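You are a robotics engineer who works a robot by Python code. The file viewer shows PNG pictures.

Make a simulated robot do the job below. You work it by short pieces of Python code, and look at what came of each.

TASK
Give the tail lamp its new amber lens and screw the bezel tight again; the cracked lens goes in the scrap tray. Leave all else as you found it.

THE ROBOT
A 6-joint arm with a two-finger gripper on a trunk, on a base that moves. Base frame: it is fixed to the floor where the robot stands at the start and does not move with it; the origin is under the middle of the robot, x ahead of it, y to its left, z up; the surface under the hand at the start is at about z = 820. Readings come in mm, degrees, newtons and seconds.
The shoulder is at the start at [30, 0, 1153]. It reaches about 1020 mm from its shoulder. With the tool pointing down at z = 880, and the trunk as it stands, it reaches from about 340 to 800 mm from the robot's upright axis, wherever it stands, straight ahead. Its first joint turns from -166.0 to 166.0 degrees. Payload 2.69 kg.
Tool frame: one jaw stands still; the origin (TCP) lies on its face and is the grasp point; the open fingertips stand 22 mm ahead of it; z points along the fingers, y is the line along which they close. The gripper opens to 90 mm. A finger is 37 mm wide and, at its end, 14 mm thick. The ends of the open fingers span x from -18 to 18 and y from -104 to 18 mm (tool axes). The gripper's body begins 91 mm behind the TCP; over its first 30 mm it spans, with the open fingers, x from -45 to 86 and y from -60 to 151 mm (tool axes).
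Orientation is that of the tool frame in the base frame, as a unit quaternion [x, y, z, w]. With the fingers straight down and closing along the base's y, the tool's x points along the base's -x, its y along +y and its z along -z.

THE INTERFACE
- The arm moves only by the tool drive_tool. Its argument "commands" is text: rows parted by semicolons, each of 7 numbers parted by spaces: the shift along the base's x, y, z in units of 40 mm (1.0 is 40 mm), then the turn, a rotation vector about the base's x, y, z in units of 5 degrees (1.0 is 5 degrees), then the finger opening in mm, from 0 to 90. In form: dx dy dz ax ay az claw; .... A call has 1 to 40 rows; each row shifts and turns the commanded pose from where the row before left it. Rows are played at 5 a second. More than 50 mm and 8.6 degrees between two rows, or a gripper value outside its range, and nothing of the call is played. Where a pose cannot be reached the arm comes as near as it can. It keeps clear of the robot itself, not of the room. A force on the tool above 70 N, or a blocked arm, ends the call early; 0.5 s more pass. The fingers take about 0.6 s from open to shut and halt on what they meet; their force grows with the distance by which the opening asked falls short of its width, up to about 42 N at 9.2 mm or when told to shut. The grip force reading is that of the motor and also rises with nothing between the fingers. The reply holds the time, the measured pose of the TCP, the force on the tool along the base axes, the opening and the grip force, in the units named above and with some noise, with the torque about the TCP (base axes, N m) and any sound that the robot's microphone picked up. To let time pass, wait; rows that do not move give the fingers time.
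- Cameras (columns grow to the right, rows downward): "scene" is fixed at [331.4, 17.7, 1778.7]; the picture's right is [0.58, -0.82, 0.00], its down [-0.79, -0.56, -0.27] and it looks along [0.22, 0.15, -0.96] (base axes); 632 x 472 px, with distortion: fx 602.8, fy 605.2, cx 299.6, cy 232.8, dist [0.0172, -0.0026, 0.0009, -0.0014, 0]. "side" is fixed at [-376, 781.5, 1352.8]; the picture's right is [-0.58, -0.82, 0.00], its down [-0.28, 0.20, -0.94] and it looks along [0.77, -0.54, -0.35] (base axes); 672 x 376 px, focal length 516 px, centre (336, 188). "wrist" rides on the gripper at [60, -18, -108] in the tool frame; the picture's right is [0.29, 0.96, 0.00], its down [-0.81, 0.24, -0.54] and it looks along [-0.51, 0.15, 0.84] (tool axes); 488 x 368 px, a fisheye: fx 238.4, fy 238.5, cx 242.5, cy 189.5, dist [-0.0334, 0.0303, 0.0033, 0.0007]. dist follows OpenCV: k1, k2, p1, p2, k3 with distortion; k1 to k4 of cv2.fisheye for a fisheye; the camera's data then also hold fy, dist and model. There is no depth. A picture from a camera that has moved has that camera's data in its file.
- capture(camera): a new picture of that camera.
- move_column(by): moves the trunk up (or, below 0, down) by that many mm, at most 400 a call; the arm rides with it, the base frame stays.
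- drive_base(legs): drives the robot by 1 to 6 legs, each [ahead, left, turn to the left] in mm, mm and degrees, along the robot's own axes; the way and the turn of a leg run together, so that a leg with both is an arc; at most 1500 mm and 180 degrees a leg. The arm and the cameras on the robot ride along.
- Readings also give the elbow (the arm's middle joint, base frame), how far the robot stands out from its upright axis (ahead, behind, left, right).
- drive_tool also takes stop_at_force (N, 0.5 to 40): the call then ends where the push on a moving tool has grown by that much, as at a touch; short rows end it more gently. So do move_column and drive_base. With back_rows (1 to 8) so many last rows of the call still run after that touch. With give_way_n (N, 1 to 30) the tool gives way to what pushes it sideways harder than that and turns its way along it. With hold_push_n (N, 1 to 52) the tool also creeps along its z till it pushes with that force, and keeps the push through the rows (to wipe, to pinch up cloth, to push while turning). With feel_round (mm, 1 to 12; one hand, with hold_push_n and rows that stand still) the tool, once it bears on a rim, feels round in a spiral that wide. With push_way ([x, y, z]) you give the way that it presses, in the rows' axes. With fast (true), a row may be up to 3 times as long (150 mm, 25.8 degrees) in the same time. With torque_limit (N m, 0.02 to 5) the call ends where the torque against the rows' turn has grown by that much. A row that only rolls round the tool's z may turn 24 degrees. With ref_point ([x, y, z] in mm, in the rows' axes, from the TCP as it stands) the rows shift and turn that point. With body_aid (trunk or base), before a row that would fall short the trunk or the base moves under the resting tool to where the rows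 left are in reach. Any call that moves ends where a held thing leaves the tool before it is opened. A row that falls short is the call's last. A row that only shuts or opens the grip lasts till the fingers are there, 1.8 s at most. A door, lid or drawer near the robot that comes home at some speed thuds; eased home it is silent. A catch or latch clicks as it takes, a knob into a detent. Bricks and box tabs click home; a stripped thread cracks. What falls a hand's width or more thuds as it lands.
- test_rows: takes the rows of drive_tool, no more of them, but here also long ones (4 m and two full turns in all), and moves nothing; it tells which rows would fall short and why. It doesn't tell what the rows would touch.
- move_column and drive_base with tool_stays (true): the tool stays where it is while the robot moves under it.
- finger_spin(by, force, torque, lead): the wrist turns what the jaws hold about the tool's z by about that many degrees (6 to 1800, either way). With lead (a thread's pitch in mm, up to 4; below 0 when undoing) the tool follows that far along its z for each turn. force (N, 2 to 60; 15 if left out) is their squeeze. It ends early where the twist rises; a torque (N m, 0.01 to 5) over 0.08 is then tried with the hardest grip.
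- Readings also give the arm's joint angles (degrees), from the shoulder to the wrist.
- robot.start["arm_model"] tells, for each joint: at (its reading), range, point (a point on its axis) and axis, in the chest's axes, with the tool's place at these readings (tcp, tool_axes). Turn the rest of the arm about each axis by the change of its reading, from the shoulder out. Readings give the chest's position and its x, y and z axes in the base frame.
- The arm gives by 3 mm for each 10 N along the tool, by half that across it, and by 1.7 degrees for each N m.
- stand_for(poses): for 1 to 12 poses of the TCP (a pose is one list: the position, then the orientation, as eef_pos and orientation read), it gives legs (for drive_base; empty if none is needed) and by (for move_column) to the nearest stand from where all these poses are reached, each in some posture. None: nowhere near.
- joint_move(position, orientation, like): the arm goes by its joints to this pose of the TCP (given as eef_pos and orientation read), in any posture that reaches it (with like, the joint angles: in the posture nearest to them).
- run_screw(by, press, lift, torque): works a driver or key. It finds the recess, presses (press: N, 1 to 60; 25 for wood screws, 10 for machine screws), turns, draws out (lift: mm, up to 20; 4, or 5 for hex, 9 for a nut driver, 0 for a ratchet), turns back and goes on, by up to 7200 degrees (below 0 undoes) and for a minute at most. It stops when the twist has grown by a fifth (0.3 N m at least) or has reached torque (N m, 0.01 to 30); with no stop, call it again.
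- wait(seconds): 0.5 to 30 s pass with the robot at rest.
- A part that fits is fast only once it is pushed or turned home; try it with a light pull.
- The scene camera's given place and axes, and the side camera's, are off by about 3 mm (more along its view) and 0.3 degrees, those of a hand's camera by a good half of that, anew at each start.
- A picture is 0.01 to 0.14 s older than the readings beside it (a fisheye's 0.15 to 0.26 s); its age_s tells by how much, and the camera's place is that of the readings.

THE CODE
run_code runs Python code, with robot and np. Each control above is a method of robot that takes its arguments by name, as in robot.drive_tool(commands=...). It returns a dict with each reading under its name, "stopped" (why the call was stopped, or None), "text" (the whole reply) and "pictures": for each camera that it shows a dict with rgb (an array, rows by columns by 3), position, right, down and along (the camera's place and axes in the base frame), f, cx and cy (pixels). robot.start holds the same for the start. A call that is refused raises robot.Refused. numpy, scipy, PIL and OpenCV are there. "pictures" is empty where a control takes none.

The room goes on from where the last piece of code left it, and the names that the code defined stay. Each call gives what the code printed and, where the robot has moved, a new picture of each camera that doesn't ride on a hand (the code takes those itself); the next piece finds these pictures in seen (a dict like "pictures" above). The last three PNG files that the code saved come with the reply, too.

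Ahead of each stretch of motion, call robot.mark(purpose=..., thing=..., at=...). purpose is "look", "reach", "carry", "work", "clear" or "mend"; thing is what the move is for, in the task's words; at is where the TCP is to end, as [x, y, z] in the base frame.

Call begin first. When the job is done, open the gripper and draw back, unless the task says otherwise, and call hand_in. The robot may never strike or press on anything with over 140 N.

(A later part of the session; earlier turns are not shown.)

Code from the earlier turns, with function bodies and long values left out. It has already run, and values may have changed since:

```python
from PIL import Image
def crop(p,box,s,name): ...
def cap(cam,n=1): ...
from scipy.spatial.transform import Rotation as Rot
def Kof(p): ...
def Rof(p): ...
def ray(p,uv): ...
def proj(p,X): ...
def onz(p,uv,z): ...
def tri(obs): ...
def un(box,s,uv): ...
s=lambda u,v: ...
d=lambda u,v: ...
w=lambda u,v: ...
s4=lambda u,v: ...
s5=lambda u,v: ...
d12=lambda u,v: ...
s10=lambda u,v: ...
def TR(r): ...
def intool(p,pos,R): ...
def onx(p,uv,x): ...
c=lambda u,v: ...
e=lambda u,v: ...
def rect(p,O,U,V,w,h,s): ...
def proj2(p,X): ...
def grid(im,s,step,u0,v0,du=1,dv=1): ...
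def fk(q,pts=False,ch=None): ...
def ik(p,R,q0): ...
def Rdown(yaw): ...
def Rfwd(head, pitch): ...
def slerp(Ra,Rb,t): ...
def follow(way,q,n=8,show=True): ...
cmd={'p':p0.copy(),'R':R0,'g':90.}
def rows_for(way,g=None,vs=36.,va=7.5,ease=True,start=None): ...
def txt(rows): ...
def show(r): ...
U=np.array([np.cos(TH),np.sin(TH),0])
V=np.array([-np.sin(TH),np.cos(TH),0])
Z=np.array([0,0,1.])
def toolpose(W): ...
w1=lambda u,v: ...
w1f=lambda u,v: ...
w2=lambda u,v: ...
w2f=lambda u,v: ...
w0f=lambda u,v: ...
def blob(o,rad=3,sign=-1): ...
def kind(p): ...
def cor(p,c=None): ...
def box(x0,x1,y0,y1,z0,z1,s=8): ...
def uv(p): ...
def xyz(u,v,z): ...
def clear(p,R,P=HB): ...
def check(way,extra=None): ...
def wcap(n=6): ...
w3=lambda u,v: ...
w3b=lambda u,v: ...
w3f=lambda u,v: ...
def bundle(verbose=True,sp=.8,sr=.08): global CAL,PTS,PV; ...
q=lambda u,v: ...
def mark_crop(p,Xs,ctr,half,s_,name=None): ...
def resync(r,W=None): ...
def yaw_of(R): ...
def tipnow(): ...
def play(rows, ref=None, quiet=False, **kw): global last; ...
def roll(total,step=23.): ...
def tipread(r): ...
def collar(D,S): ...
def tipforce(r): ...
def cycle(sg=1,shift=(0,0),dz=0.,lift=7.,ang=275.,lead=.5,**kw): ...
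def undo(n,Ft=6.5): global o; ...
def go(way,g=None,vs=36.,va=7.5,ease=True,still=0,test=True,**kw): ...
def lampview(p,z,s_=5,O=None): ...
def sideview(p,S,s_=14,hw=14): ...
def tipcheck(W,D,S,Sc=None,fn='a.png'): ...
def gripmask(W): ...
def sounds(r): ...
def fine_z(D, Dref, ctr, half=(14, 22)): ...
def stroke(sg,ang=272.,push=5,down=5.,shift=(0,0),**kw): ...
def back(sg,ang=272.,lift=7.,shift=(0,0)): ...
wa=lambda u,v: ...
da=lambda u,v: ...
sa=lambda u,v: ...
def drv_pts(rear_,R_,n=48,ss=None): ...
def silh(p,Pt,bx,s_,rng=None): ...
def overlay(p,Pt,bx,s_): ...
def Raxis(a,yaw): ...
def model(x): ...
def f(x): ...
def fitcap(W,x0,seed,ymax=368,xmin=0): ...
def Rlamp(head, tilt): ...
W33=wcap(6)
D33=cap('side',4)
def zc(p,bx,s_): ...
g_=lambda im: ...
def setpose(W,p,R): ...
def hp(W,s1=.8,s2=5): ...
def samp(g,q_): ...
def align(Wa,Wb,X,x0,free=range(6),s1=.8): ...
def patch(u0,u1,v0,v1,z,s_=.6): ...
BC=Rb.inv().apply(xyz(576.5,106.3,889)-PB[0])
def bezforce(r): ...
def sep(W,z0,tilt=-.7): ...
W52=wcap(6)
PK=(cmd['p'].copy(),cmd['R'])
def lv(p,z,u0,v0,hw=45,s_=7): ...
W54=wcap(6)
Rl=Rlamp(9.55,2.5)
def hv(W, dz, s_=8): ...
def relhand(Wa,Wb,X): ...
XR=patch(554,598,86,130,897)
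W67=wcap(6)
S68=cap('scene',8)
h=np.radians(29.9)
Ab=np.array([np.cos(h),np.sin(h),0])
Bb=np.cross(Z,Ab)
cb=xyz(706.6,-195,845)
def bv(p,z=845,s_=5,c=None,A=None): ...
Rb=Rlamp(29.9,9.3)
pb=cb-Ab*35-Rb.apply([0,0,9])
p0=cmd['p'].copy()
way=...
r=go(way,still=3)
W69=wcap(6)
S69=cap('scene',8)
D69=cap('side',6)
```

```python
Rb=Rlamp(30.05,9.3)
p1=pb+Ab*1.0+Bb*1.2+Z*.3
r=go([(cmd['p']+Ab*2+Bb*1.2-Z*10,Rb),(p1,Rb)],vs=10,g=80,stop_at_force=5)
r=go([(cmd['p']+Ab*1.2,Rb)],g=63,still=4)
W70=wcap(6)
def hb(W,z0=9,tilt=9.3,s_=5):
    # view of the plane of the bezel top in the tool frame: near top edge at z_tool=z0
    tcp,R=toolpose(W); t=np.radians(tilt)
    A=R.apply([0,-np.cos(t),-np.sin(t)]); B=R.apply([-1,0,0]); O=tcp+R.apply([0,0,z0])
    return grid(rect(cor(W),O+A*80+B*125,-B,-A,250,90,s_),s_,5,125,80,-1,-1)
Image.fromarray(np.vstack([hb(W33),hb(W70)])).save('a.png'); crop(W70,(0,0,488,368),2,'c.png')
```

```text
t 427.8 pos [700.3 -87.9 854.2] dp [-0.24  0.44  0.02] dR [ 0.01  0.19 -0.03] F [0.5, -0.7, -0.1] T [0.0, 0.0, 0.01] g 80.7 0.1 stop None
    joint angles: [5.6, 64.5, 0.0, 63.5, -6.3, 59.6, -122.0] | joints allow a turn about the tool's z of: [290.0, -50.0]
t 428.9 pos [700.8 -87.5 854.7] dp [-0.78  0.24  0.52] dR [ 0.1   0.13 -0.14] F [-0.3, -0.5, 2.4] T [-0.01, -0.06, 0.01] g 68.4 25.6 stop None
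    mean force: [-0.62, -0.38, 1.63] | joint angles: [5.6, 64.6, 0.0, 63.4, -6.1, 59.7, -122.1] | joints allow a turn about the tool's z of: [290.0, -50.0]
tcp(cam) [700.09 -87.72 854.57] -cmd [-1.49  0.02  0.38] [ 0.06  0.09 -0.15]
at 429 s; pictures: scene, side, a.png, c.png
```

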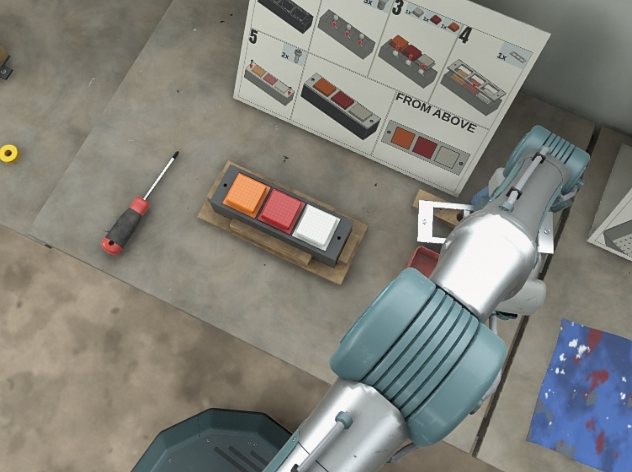

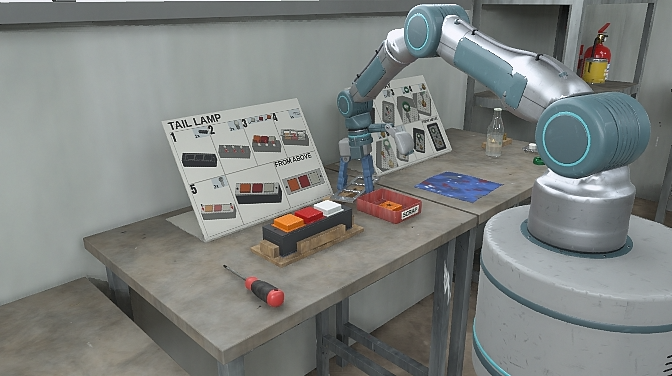

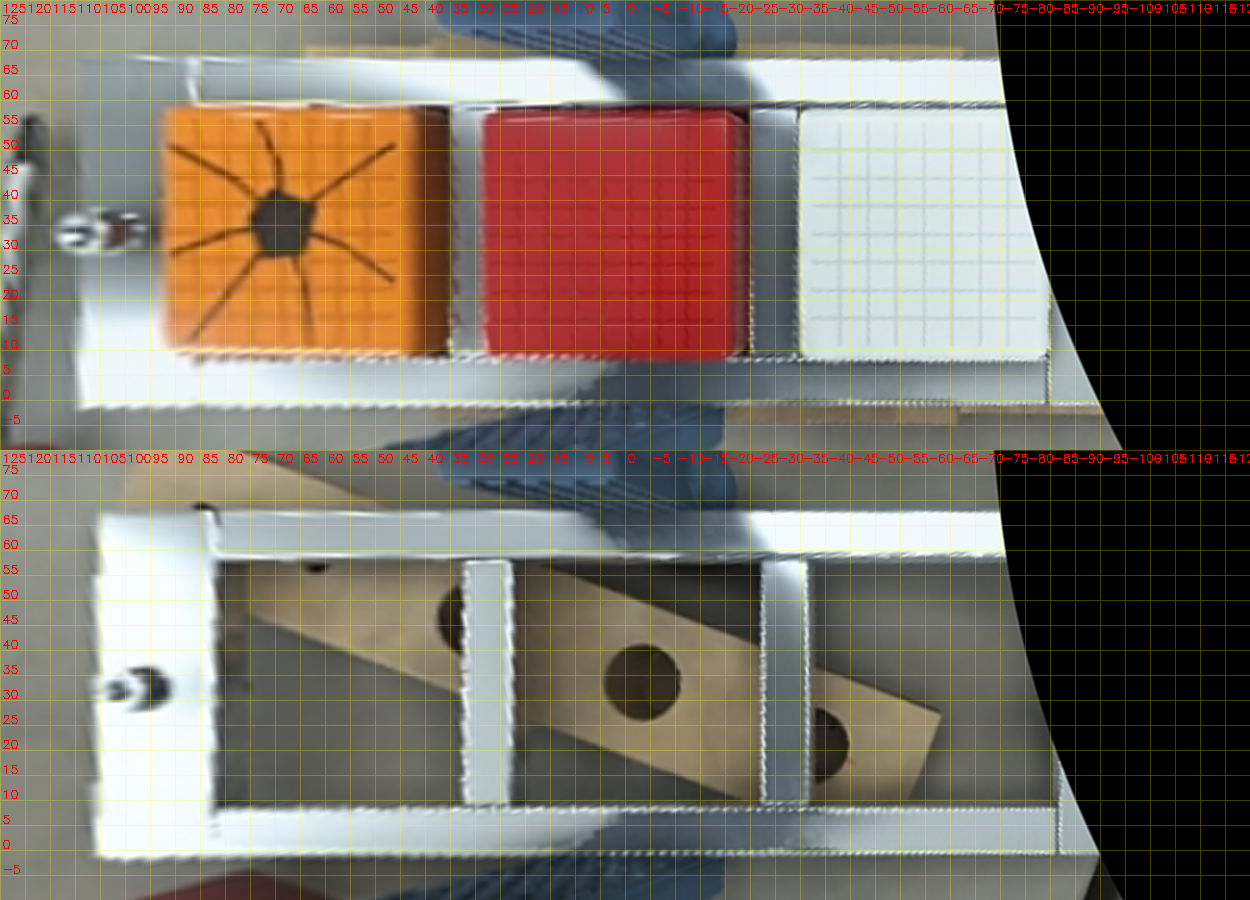

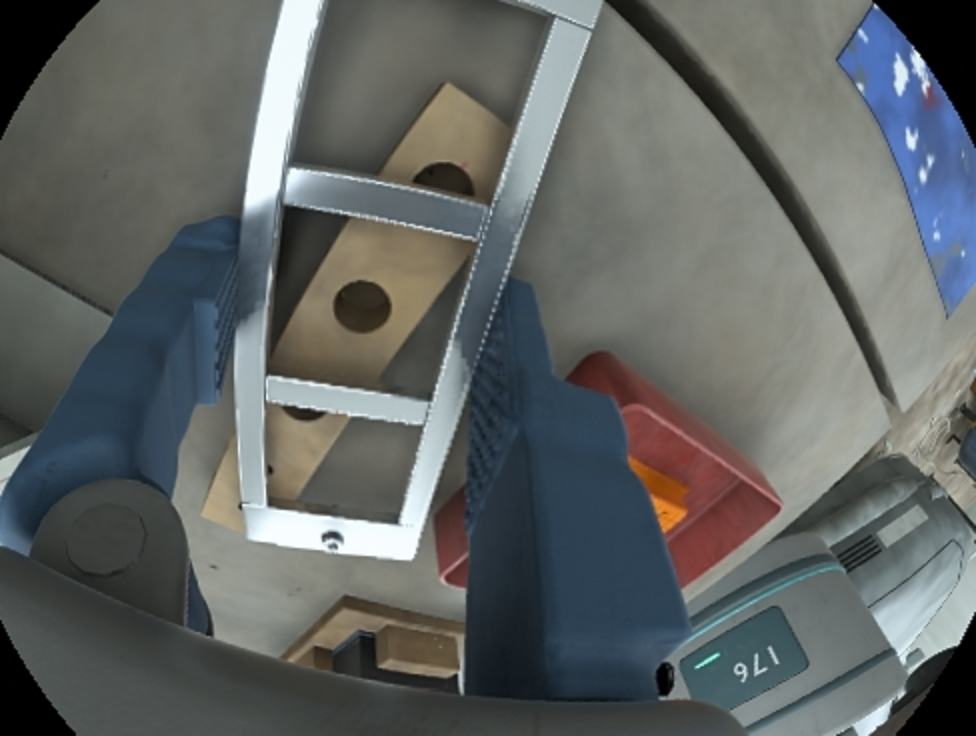

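```python
Rz=Rlamp(9.55,9.3)
t33,R33=toolpose(W33); print(t33,uv(t33))
# bezel centre in tool, lamp centre
t_=np.radians(9.3); BC2=np.array([0,0,9.9])+33.7*np.array([0,-np.cos(t_),-np.sin(t_)])+np.array([2.0,0,0])
LC=xyz(576.15,106,889)
pz=LC-Rz.apply(BC2); print(pz,uv(pz))
robot.mark(purpose="carry",thing="bezel",at=pz.round().tolist())
p0=cmd['p'].copy()
way=[(p0+Z*40-U*4,Rb),(xyz(630,-150,945),Rlamp(24,9.3)),(xyz(550,60,955),Rlamp(11,9.3)),(pz+Z*48-V*4,Rz),(pz+Z*20,Rz)]
check(way)
r=go(way,vs=30,still=3)
W71=wcap(6); S71=cap('scene',6); D71=cap('side',6)
Image.fromarray(np.vstack([hb(W70,9.9),hb(W71,9.9)])).save('a.png'); crop(W71,(0,0,488,368),2,'c.png'); crop(D71,(240,170,380,270),8,'b.png')
```

```text
[518.93 195.85 897.97] [544.51 105.61 897.97]
[518.07 198.21 898.77] [544.06 108.08 898.77]
body {'table': 112, 'lamp': 99, 'fix': 142, 'newlens': 176, 'tray': 93, 'block': 92}
fingers {'table': 1, 'lamp': -11, 'fix': 30, 'newlens': 68, 'tray': 26, 'block': -11}
[698. -88. 894.] [   6.   62.    0.   63.   -6.   63. -123.] min|q6| 61.0 q7 -123.0 -122.0
[646. -42. 945.] [   2.   50.    0.   79.   -5.   60. -114.] min|q6| 60.0 q7 -121.0 -114.0
[532. 152. 955.] [-16.  39.   0.  99.   1.  51. -85.] min|q6| 51.0 q7 -110.0 -85.0
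[519. 194. 947.] [-21.  40.   0.  99.   2.  50. -80.] min|q6| 50.0 q7 -85.0 -80.0
[518. 198. 919.] [-21.  43.   0.  99.   3.  47. -80.] min|q6| 47.0 q7 -80.0 -80.0
t 433.4 pos [516.1 198.1 920. ] dp [-1.97 -0.11  1.23] dR [0.19 0.24 0.04] F [-0.1, 0.3, -0.6] T [0.03, 0.03, 0.0] g 68.4 25.5 stop None
    mean force: [-0.01, 0.16, -0.71] | joint angles: [-21.3, 41.6, 0.0, 100.8, 2.8, 46.5, -80.5] | joints allow a turn about the tool's z of: [250.0, -90.0]
tcp(cam) [516.5  198.19 920.42] -cmd [-1.57 -0.02  1.65] [ 0.24  0.08 -0.03]
at 433 s; pictures: scene, side, a.png, c.png, b.png
```

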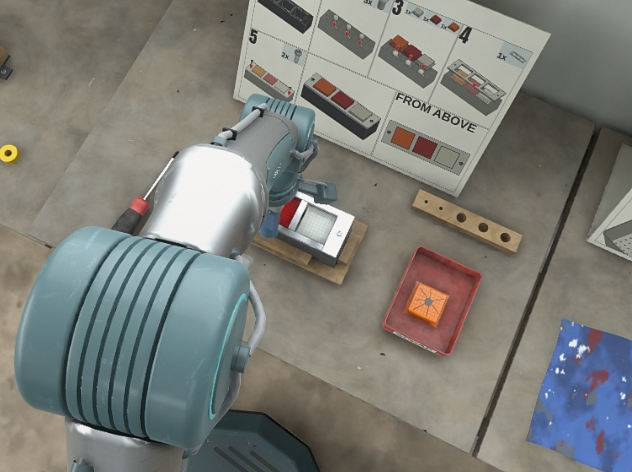

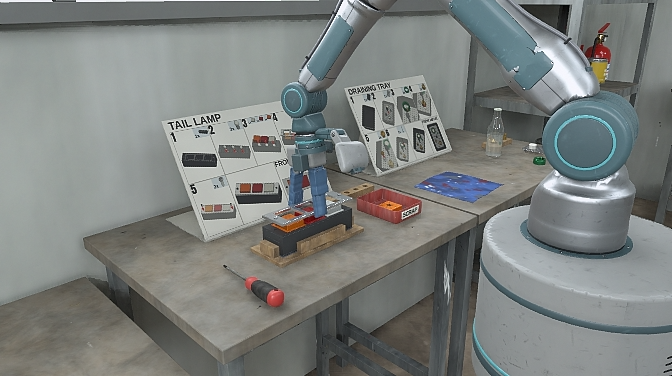

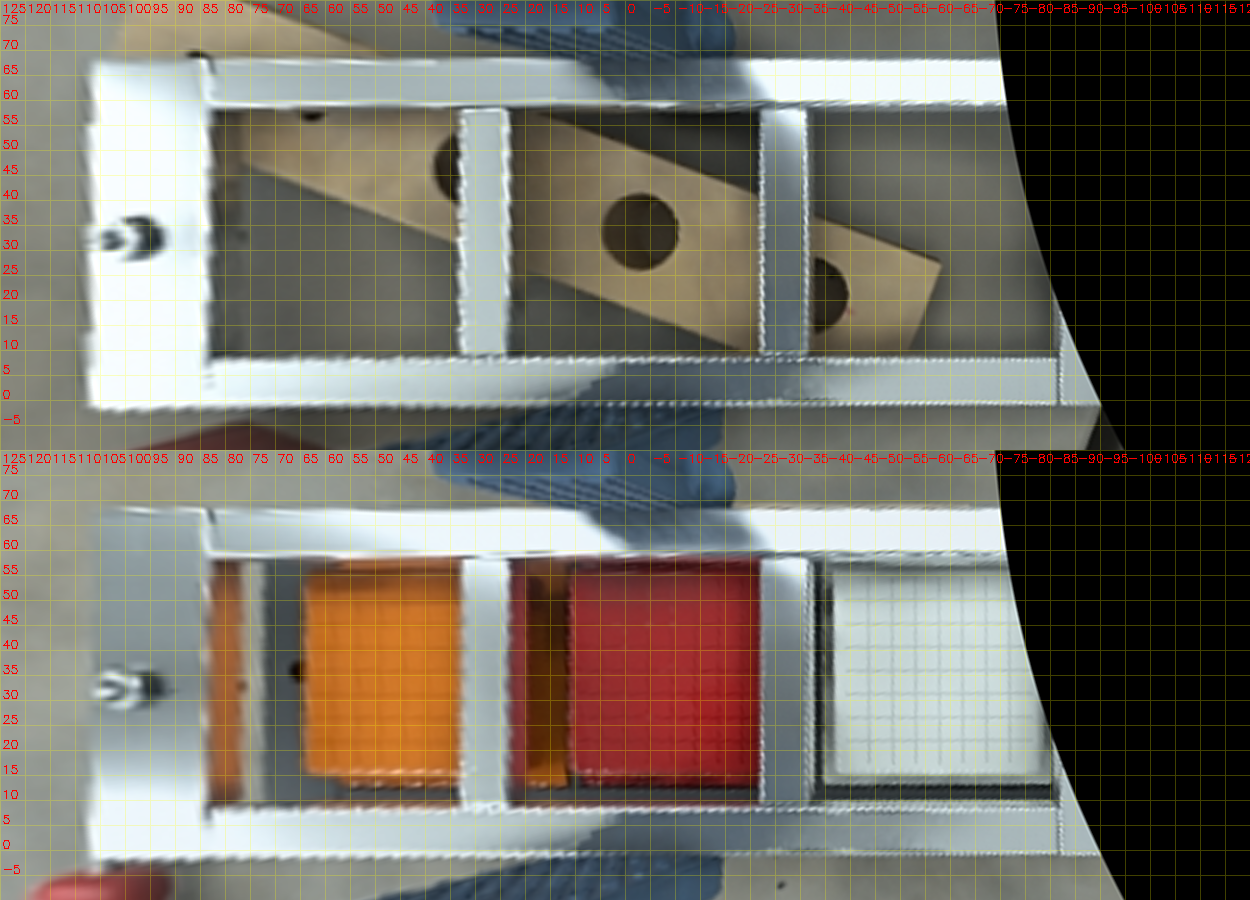

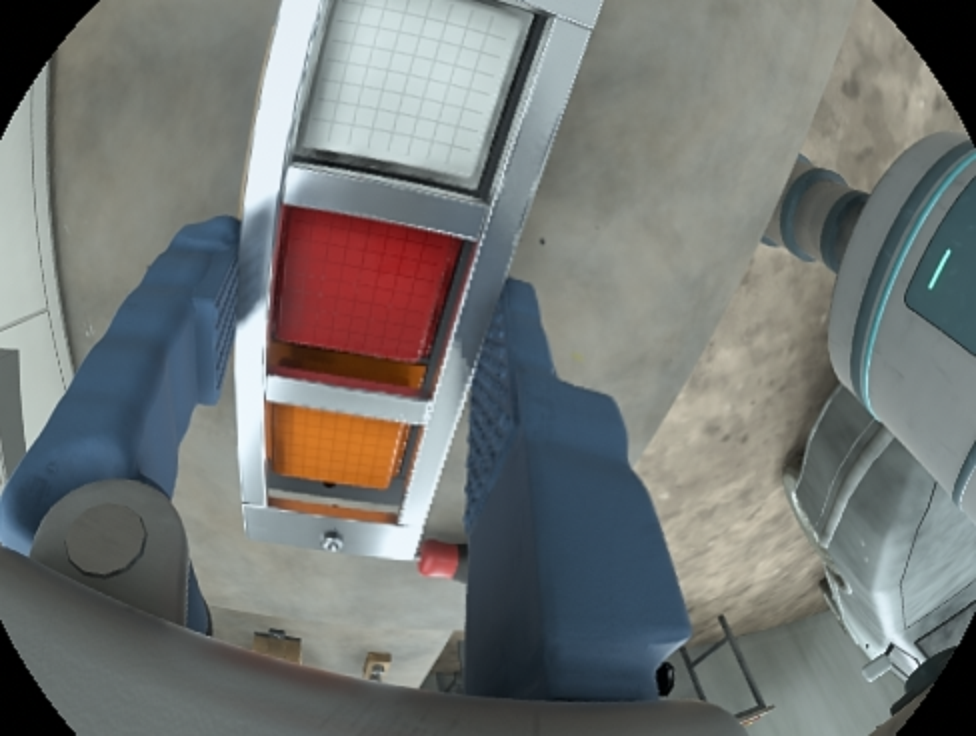

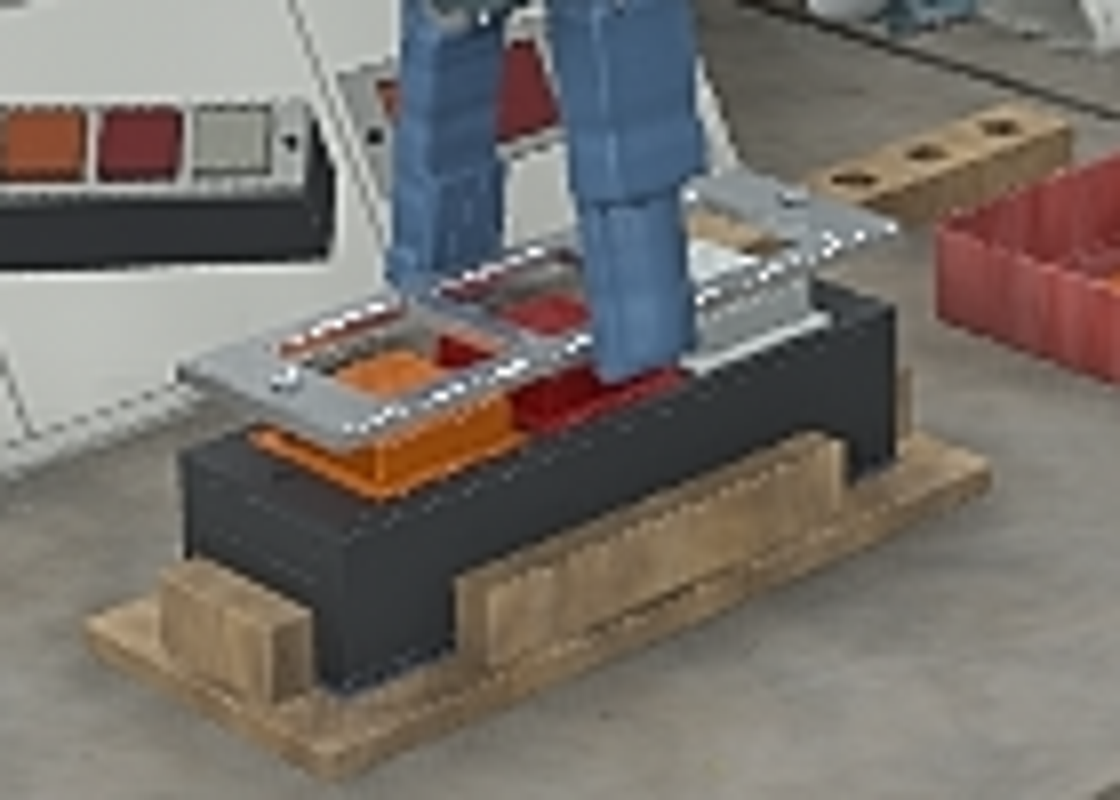

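```python
def hb2(W,dz,z0=9.9,tilt=9.3,s_=6):
    # plane parallel to the bezel, dz below its top; coordinates slide along the world's vertical
    tcp,R=toolpose(W); t=np.radians(tilt)
    A=R.apply([0,-np.cos(t),-np.sin(t)]); B=R.apply([-1,0,0]); O=tcp+R.apply([0,0,z0])-Z*dz
    return grid(rect(cor(W),O+A*75+B*115,-B,-A,215,80,s_),s_,5,115,75,-1,-1)
XL=np.vstack([patch(555,597,94,127,897),patch(555,597,36,67,897)])
def lamprel(Wb,Wa=None,X=None,P=None,free=[0,1,2,5]):
    Wa=W33 if Wa is None else Wa; X=XL if X is None else X; P=LC if P is None else P
    best=None
    for du in (-1.5,0,1.5):
      for dv in (-1.5,0,1.5):
        x,q=align(Wa,Wb,X,[du,dv,0,0,0,0],free=free)
        if best is None or q<best[1]: best=(x,q)
    x,q=best
    c=X.mean(0); ta,Ra=toolpose(Wa); tb,Rb_=toolpose(Wb); dR=Rot.from_rotvec(np.radians(x[3]*U+x[4]*V+x[5]*Z))
    Pb=dR.apply(P-c)+c+xyz(*x[:3])
    return uv(Ra.apply(Rb_.inv().apply(Pb-tb)-Ra.inv().apply(P-ta))),uv(np.degrees((Ra*Rb_.inv()*dR).as_rotvec())),q,x
print(lamprel(W71)); print(lamprel(W71,free=range(6)))
Image.fromarray(np.vstack([hb2(W71,0),hb2(W71,13.5)])).save('a.png')
Image.fromarray(np.vstack([hb2(W33,0,9),hb2(W33,-8,9)])).save('b.png')
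```

```text
(array([  3.01,  -3.68, -24.81]), array([-0.38,  0.09, -0.46]), 0.96, array([ 0.54, -1.13, -2.33,  0.  ,  0.  , -1.12]))
(array([  2.83,  -5.06, -30.51]), array([-7.42, -1.23,  0.05]), 0.9, array([ 0.37, -1.32, -5.13, -7.04, -1.28, -0.62]))
at 433 s; pictures: a.png, b.png
```

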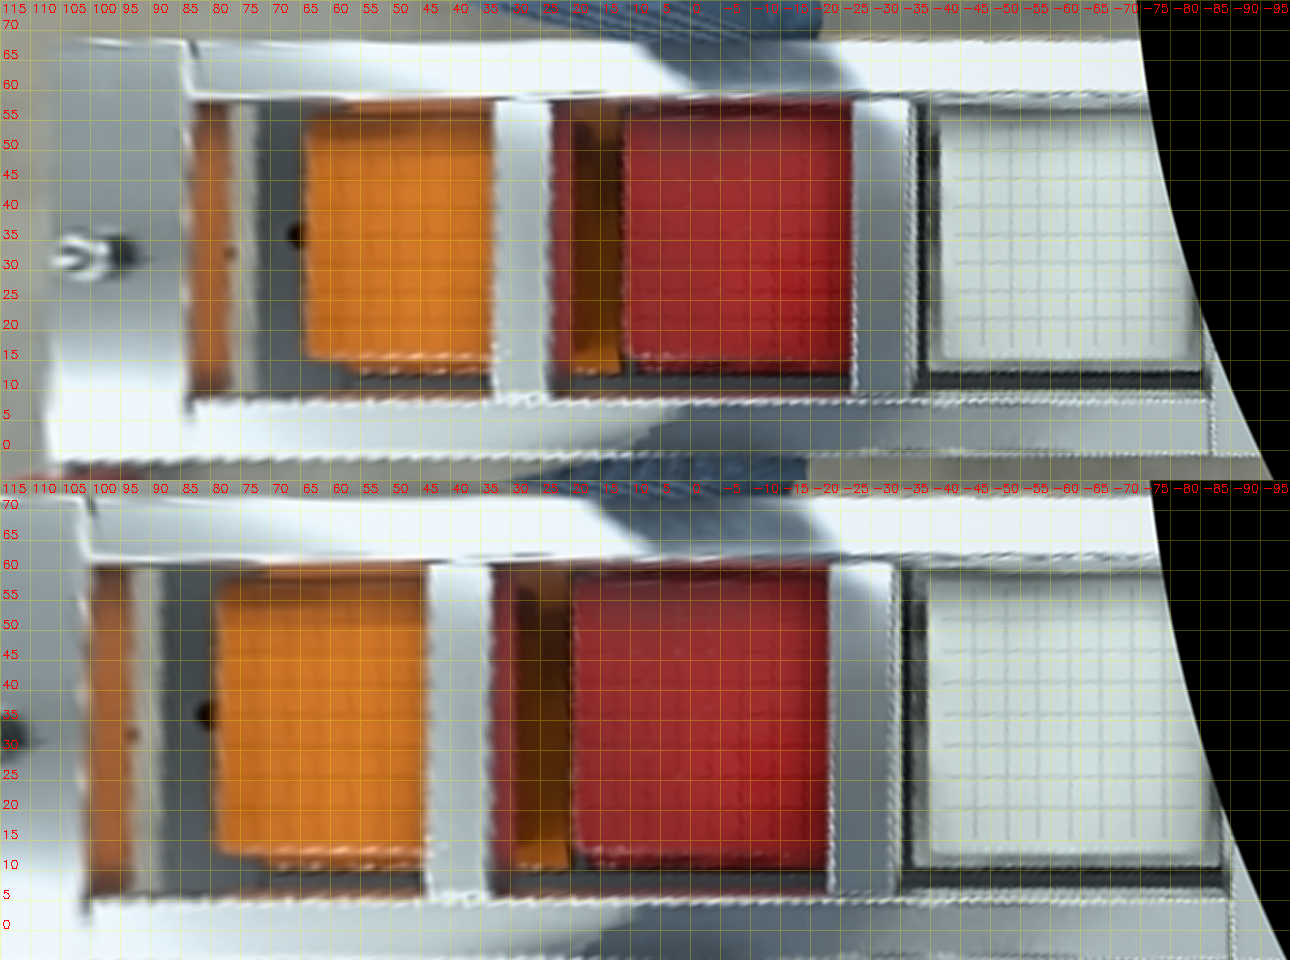

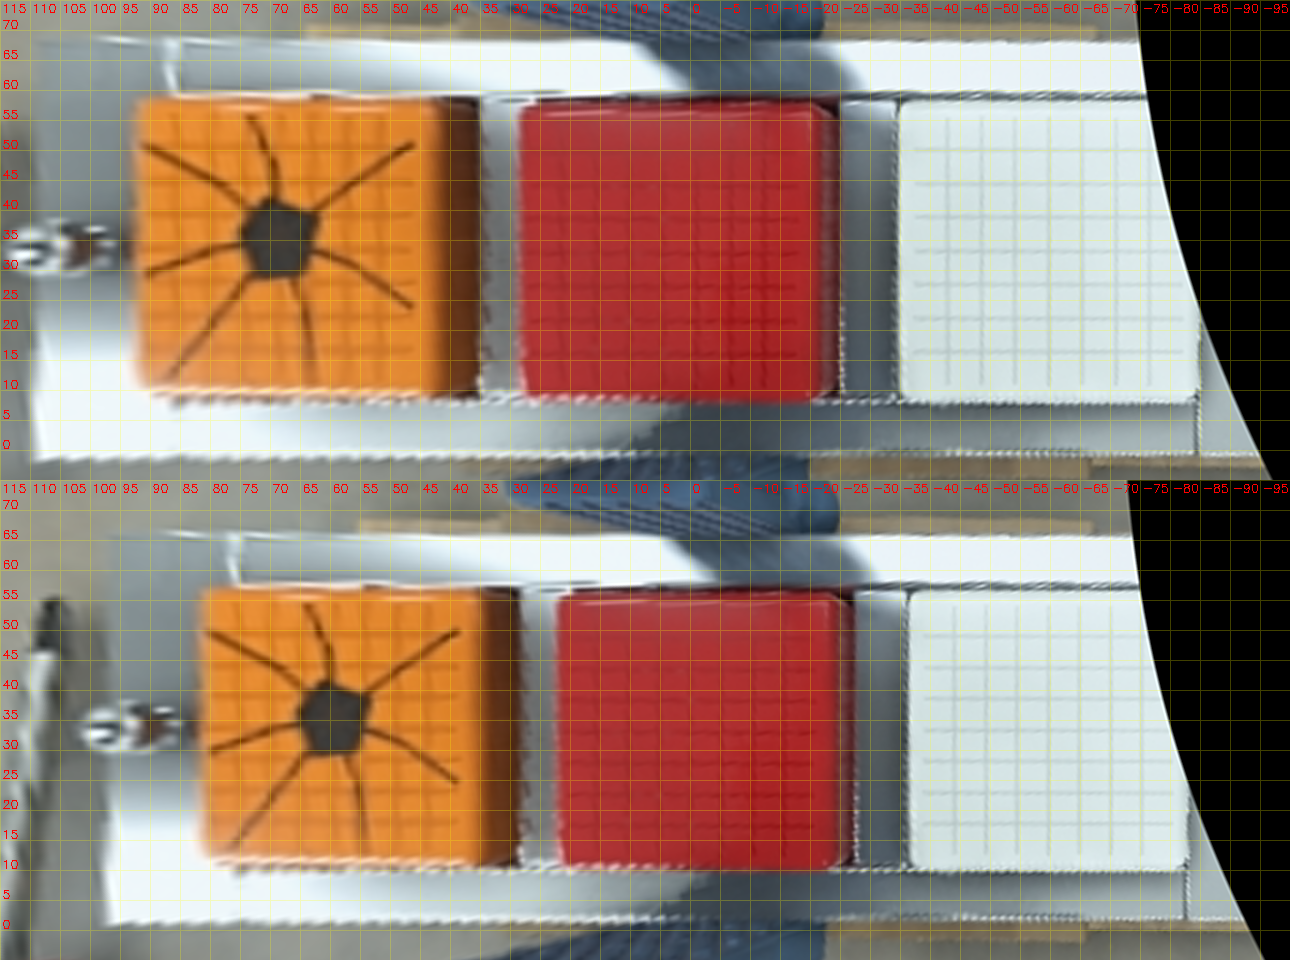

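```python
r=go([(cmd['p']+U*2.3-V*1.1-Z*7,Rz)],vs=4,ease=False,still=3)
W72=wcap(8)
Image.fromarray(np.vstack([hb2(W72,0),hb2(W72,6)])).save('a.png')
```

```text
t 434.5 pos [518.7 197.7 912.1] dp [-1.82  0.19  0.33] dR [0.19 0.24 0.04] F [-0.5, 0.7, -1.2] T [-0.02, 0.03, 0.02] g 68.4 25.7 stop None
    mean force: [-0.06, 0.02, -0.61] | joint angles: [-21.1, 42.6, 0.0, 100.4, 2.8, 46.0, -80.6] | joints allow a turn about the tool's z of: [250.0, -90.0]
tcp(cam) [517.56 198.51 913.73] -cmd [-2.96  1.    1.96] [0.18 0.17 0.06]
at 435 s; pictures: scene, side, a.png
```

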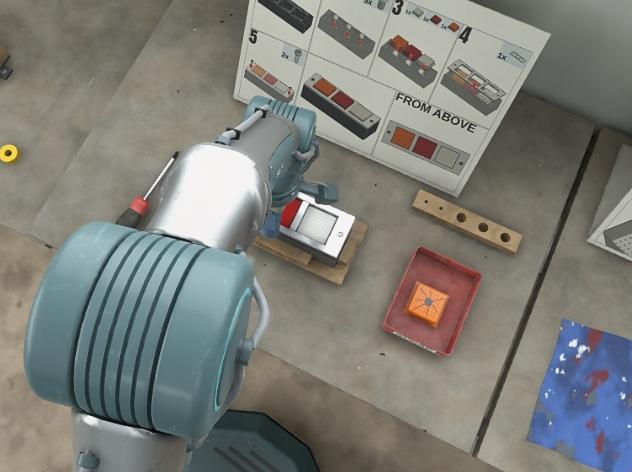

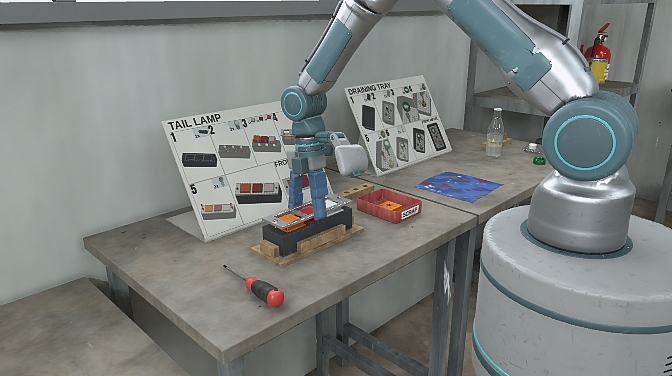

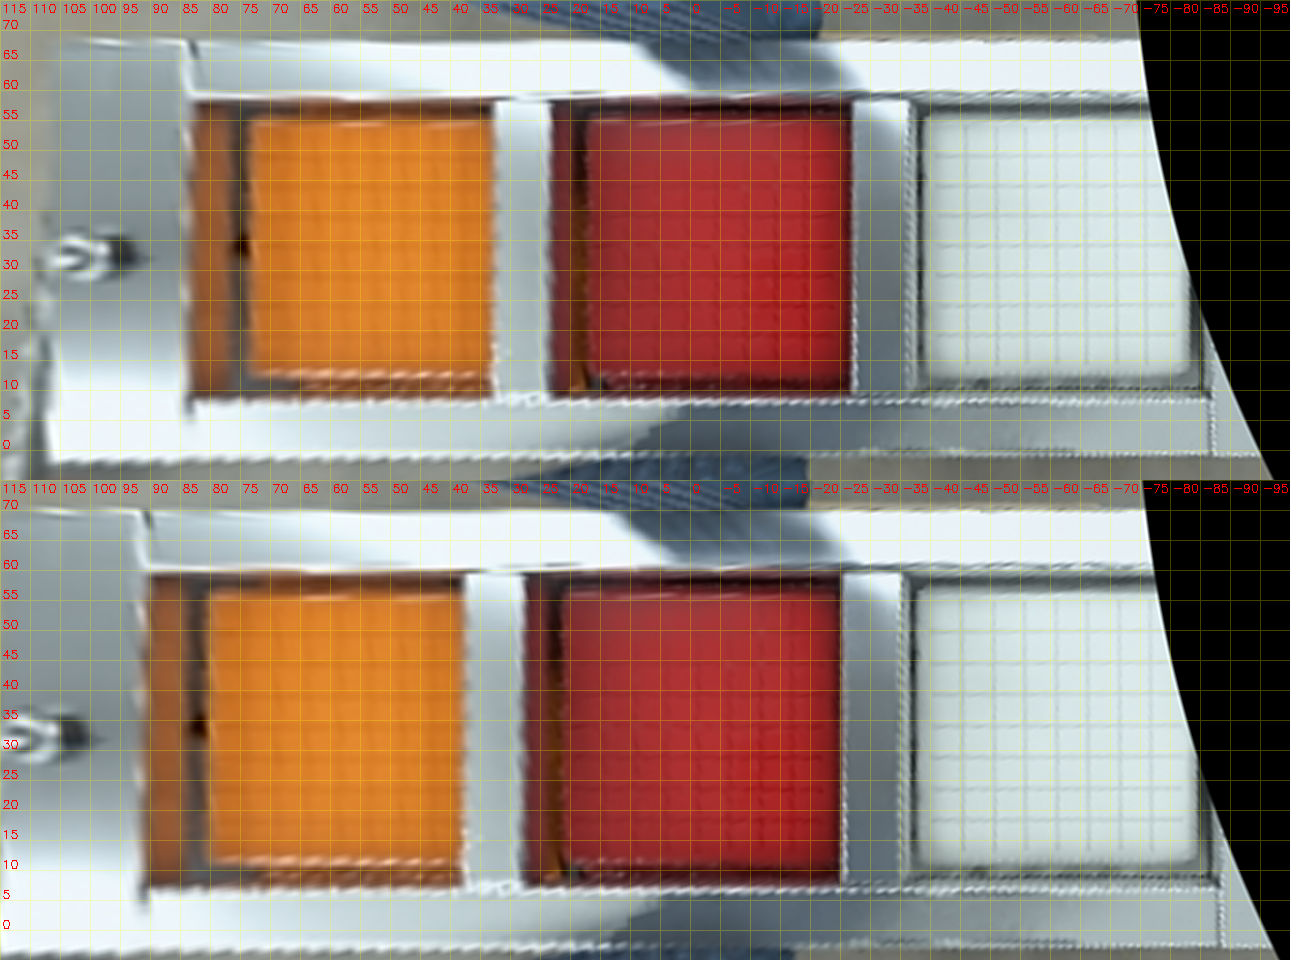

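```python
c_=U*.3+V*.4
r=go([(cmd['p']+c_-Z*1.5,Rz),(cmd['p']+c_-Z*16.5,Rz)],vs=2,ease=False,stop_at_force=3)
W73=wcap(8); D73=cap('side',8); S73=cap('scene',8)
Image.fromarray(np.vstack([hb2(W73,0),hb2(W73,-8)])).save('a.png'); crop(D73,(240,170,380,270),8,'b.png'); crop(W73,(0,0,488,368),2,'c.png')
```

```text
t 436.5 pos [519.1 198.4 901.8] dp [-1.65  0.45  6.53] dR [-0.19 -0.03  0.07] F [-0.9, -1.2, -1.5] T [-0.17, -0.04, -0.01] g 68.4 25.9 stop stopped in row 8: the force on the tool changed by as much as was asked; the commanded pose now lies on the row's line, as far along as the tool got
    joint angles: [-21.3, 43.8, 0.0, 100.1, 2.6, 45.1, -80.2] | joints allow a turn about the tool's z of: [250.0, -90.0] | stopped in row 8: the force on the tool changed by as much as was asked; the commanded pose now lies on the row's line, as far along as the tool got
tcp(cam) [519.83 198.73 903.02] -cmd [0.73 0.33 1.22] [ 0.16  0.06 -0.03]
at 437 s; pictures: scene, side, a.png, b.png, c.png
```

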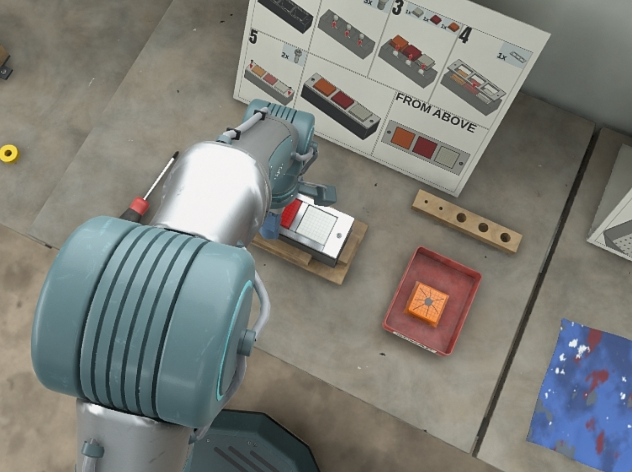

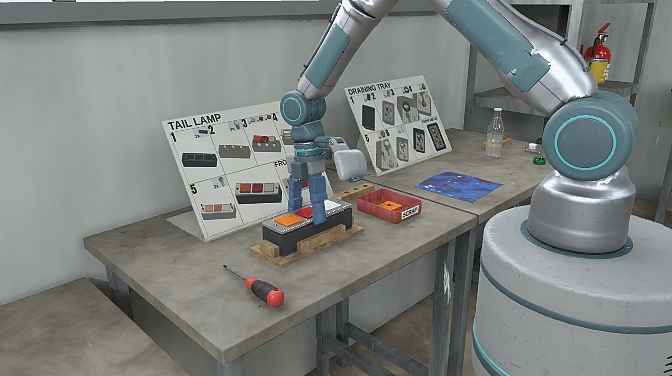

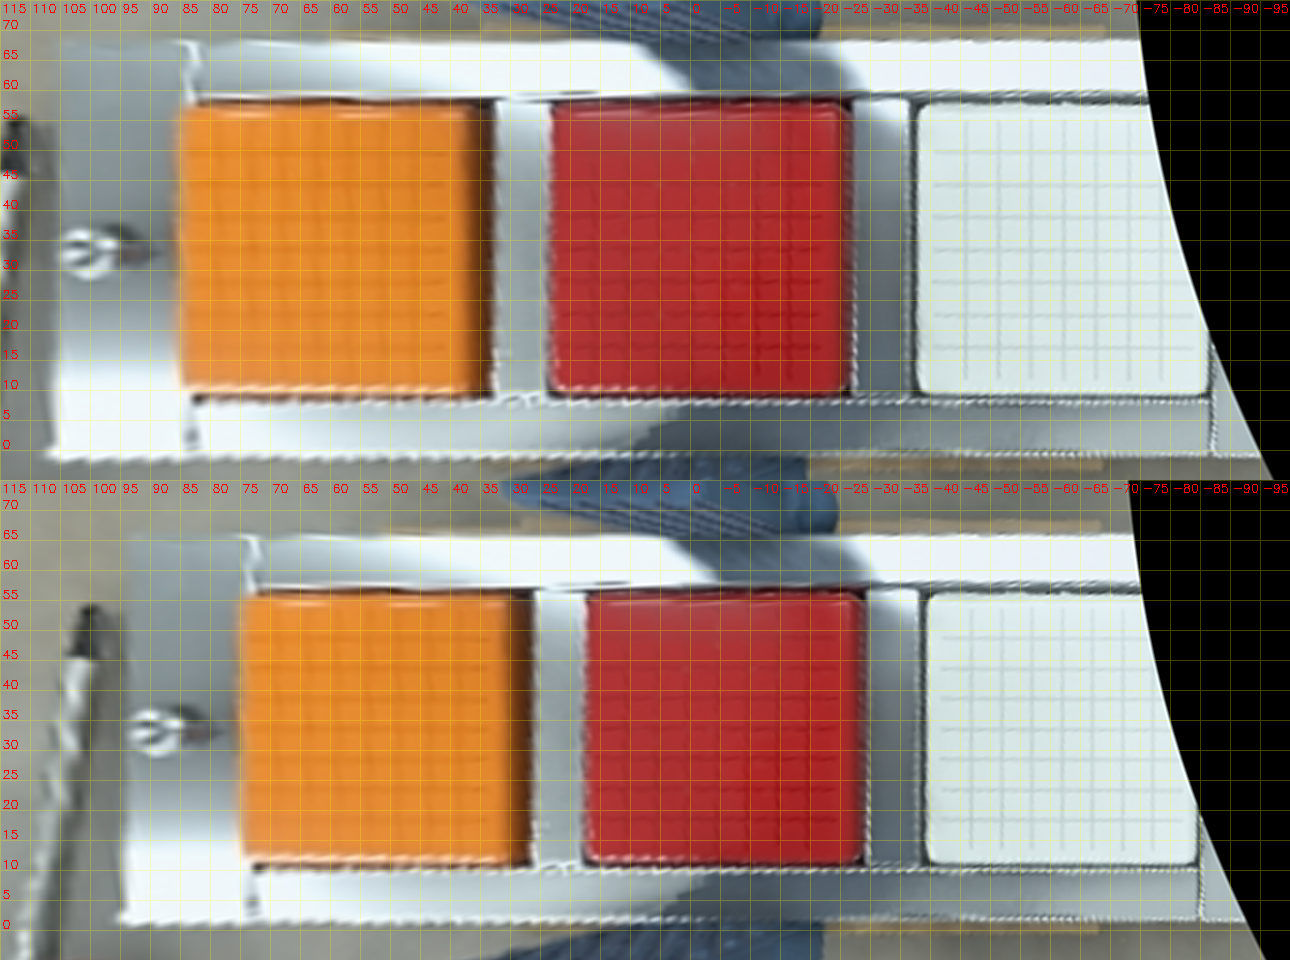

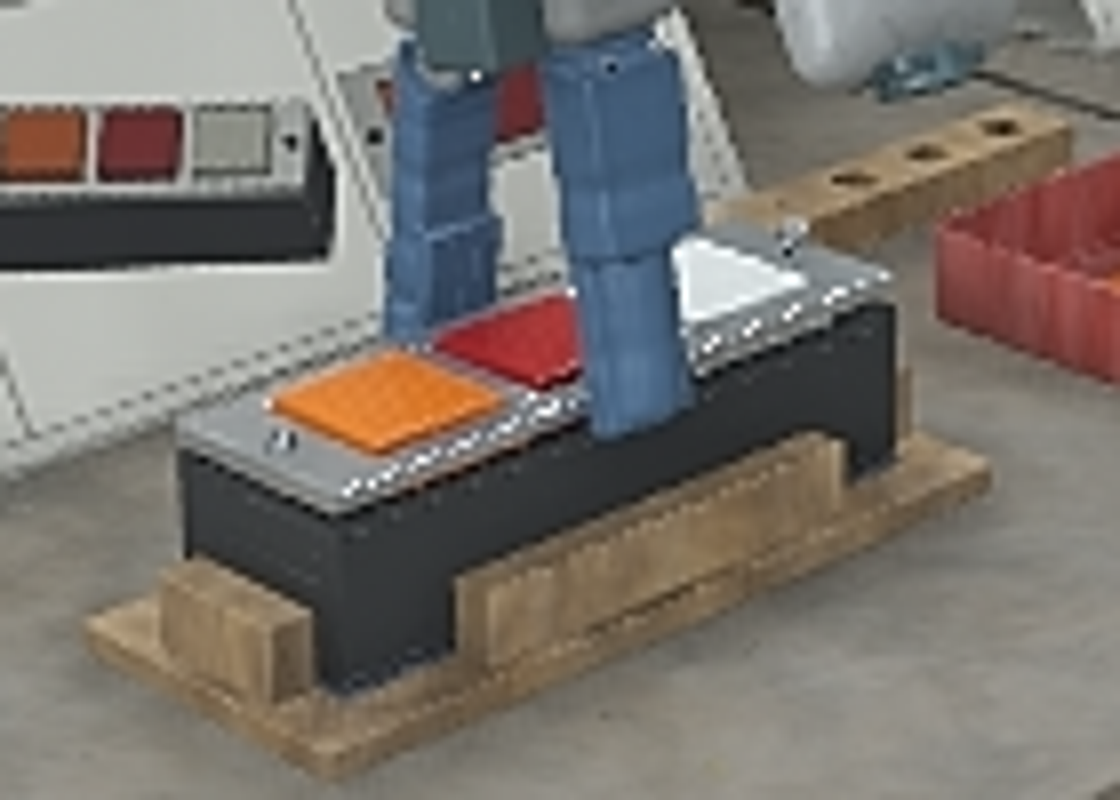

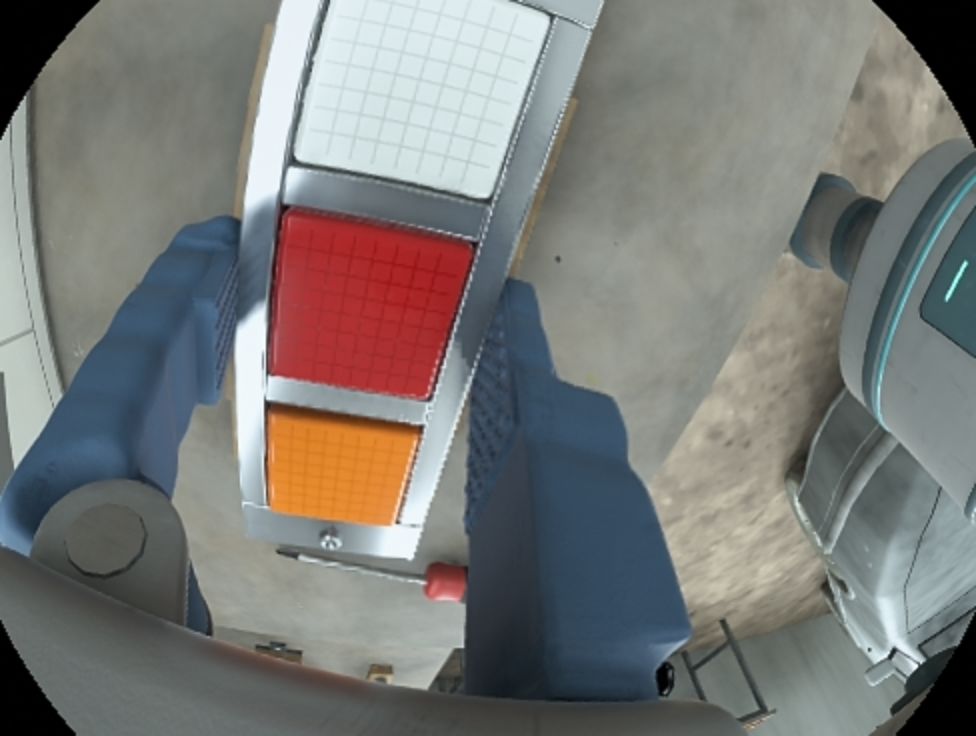

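```python
D73=cap('side',16); S73=cap('scene',16)
Image.fromarray(np.vstack([np.hstack([zc(D71,(326,182,358,212),18),zc(D73,(326,188,358,218),18)]),np.hstack([zc(D71,(260,203,292,233),18),zc(D73,(260,210,292,240),18)])])).save('a.png')
Image.fromarray(np.hstack([lv(S69,884.5,576,10,20,14),lv(S73,893,576,10,20,14)])).save('b.png')
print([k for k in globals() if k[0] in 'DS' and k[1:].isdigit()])
```

```text
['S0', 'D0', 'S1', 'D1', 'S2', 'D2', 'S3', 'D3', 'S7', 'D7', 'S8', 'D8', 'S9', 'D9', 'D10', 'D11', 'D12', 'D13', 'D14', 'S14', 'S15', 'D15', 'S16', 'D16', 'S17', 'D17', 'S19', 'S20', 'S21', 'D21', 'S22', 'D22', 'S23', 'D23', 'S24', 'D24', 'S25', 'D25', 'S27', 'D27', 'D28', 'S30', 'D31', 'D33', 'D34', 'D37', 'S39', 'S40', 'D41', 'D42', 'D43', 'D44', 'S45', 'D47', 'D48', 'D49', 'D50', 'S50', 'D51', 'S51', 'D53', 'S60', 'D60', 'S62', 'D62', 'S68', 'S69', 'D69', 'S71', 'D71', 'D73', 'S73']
at 437 s; pictures: a.png, b.png
```

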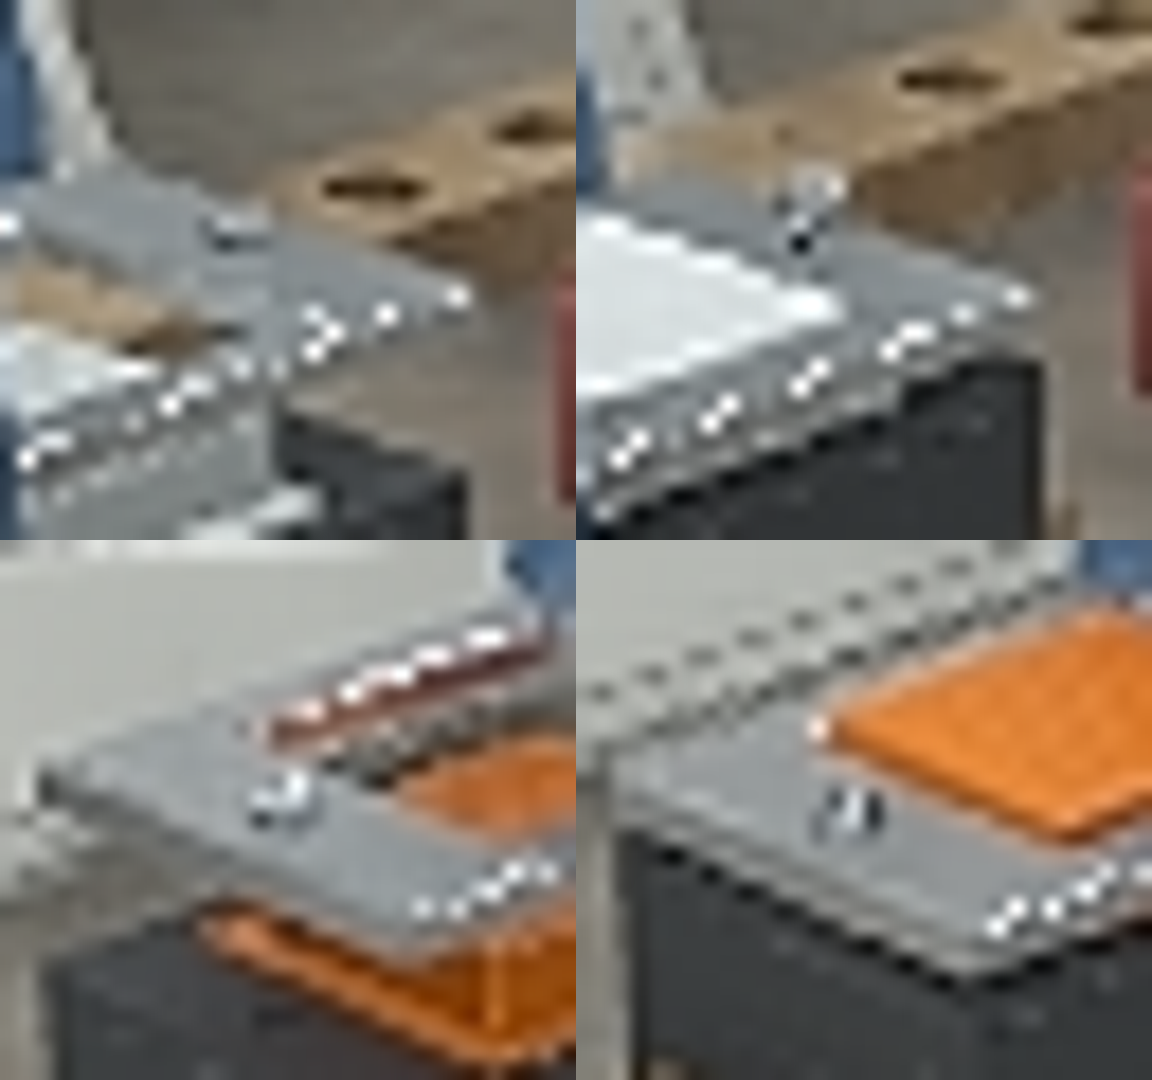

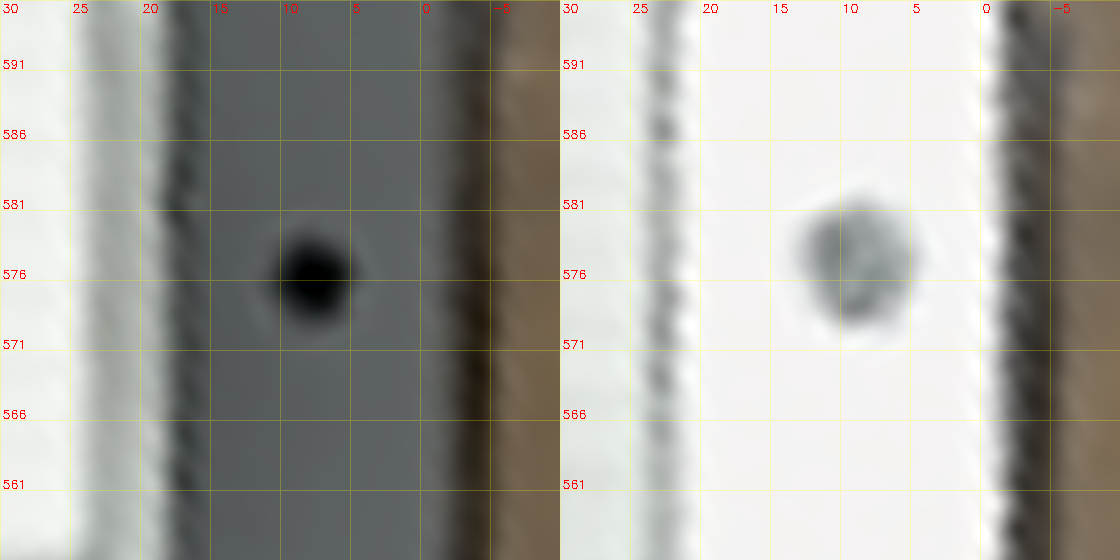

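```python
BC=BC2.copy()
cmd['R']=Rz
c_=(U*.35-V*.6)
rows=[np.r_[c_*.5-Z*.8,0,0,.05],np.r_[c_*.5-Z*.8,0,0,.05]]+[np.r_[-Z*1.0,0,0,0]]*5
r=play(rows,ref=BC,stop_at_force=6)
print(sounds(r))
W74=wcap(8); D74=cap('side',12); S74=cap('scene',12)
Image.fromarray(np.vstack([np.hstack([zc(D33,(326,188,358,218),18),zc(D74,(326,188,358,218),18)]),np.hstack([zc(D33,(260,210,292,240),18),zc(D74,(260,210,292,240),18)])])).save('a.png')
Image.fromarray(np.vstack([hb2(W74,0),hb2(W74,-8)])).save('b.png')
Image.fromarray(np.hstack([lv(S69,884.5,576,10,20,14),lv(S74,893,576,10,20,14)])).save('c.png')
```

```text
t 438.1 pos [519.2 197.2 901.7] dp [-0.35 -0.61  6.5 ] dR [ 0.28  0.17 -0.07] F [-0.6, -0.1, 0.1] T [0.0, 0.01, -0.03] g 68.4 25.9 stop stopped in row 6: the force on the tool changed by as much as was asked; the commanded pose now lies on the row's line, as far along as the tool got
    joint angles: [-21.1, 43.9, 0.0, 100.0, 2.9, 45.1, -80.7] | joints allow a turn about the tool's z of: [250.0, -90.0] | stopped in row 6: the force on the tool changed by as much as was asked; the commanded pose now lies on the row's line, as far along as the tool got
STOP stopped in row 6: the force on the tool changed by as much as was asked; the commanded pose now lies on the row's line, as far along as the tool got
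["stopped in row 6: the force on the tool changed by as much as was asked; the commanded pose now lies on the row's line, as far along as the tool got"]
tcp(cam) [520.2  199.28 902.11] -cmd [0.5  1.04 0.2 ] [-0.05 -0.02 -0.03]
at 438 s; pictures: scene, side, a.png, b.png, c.png
```

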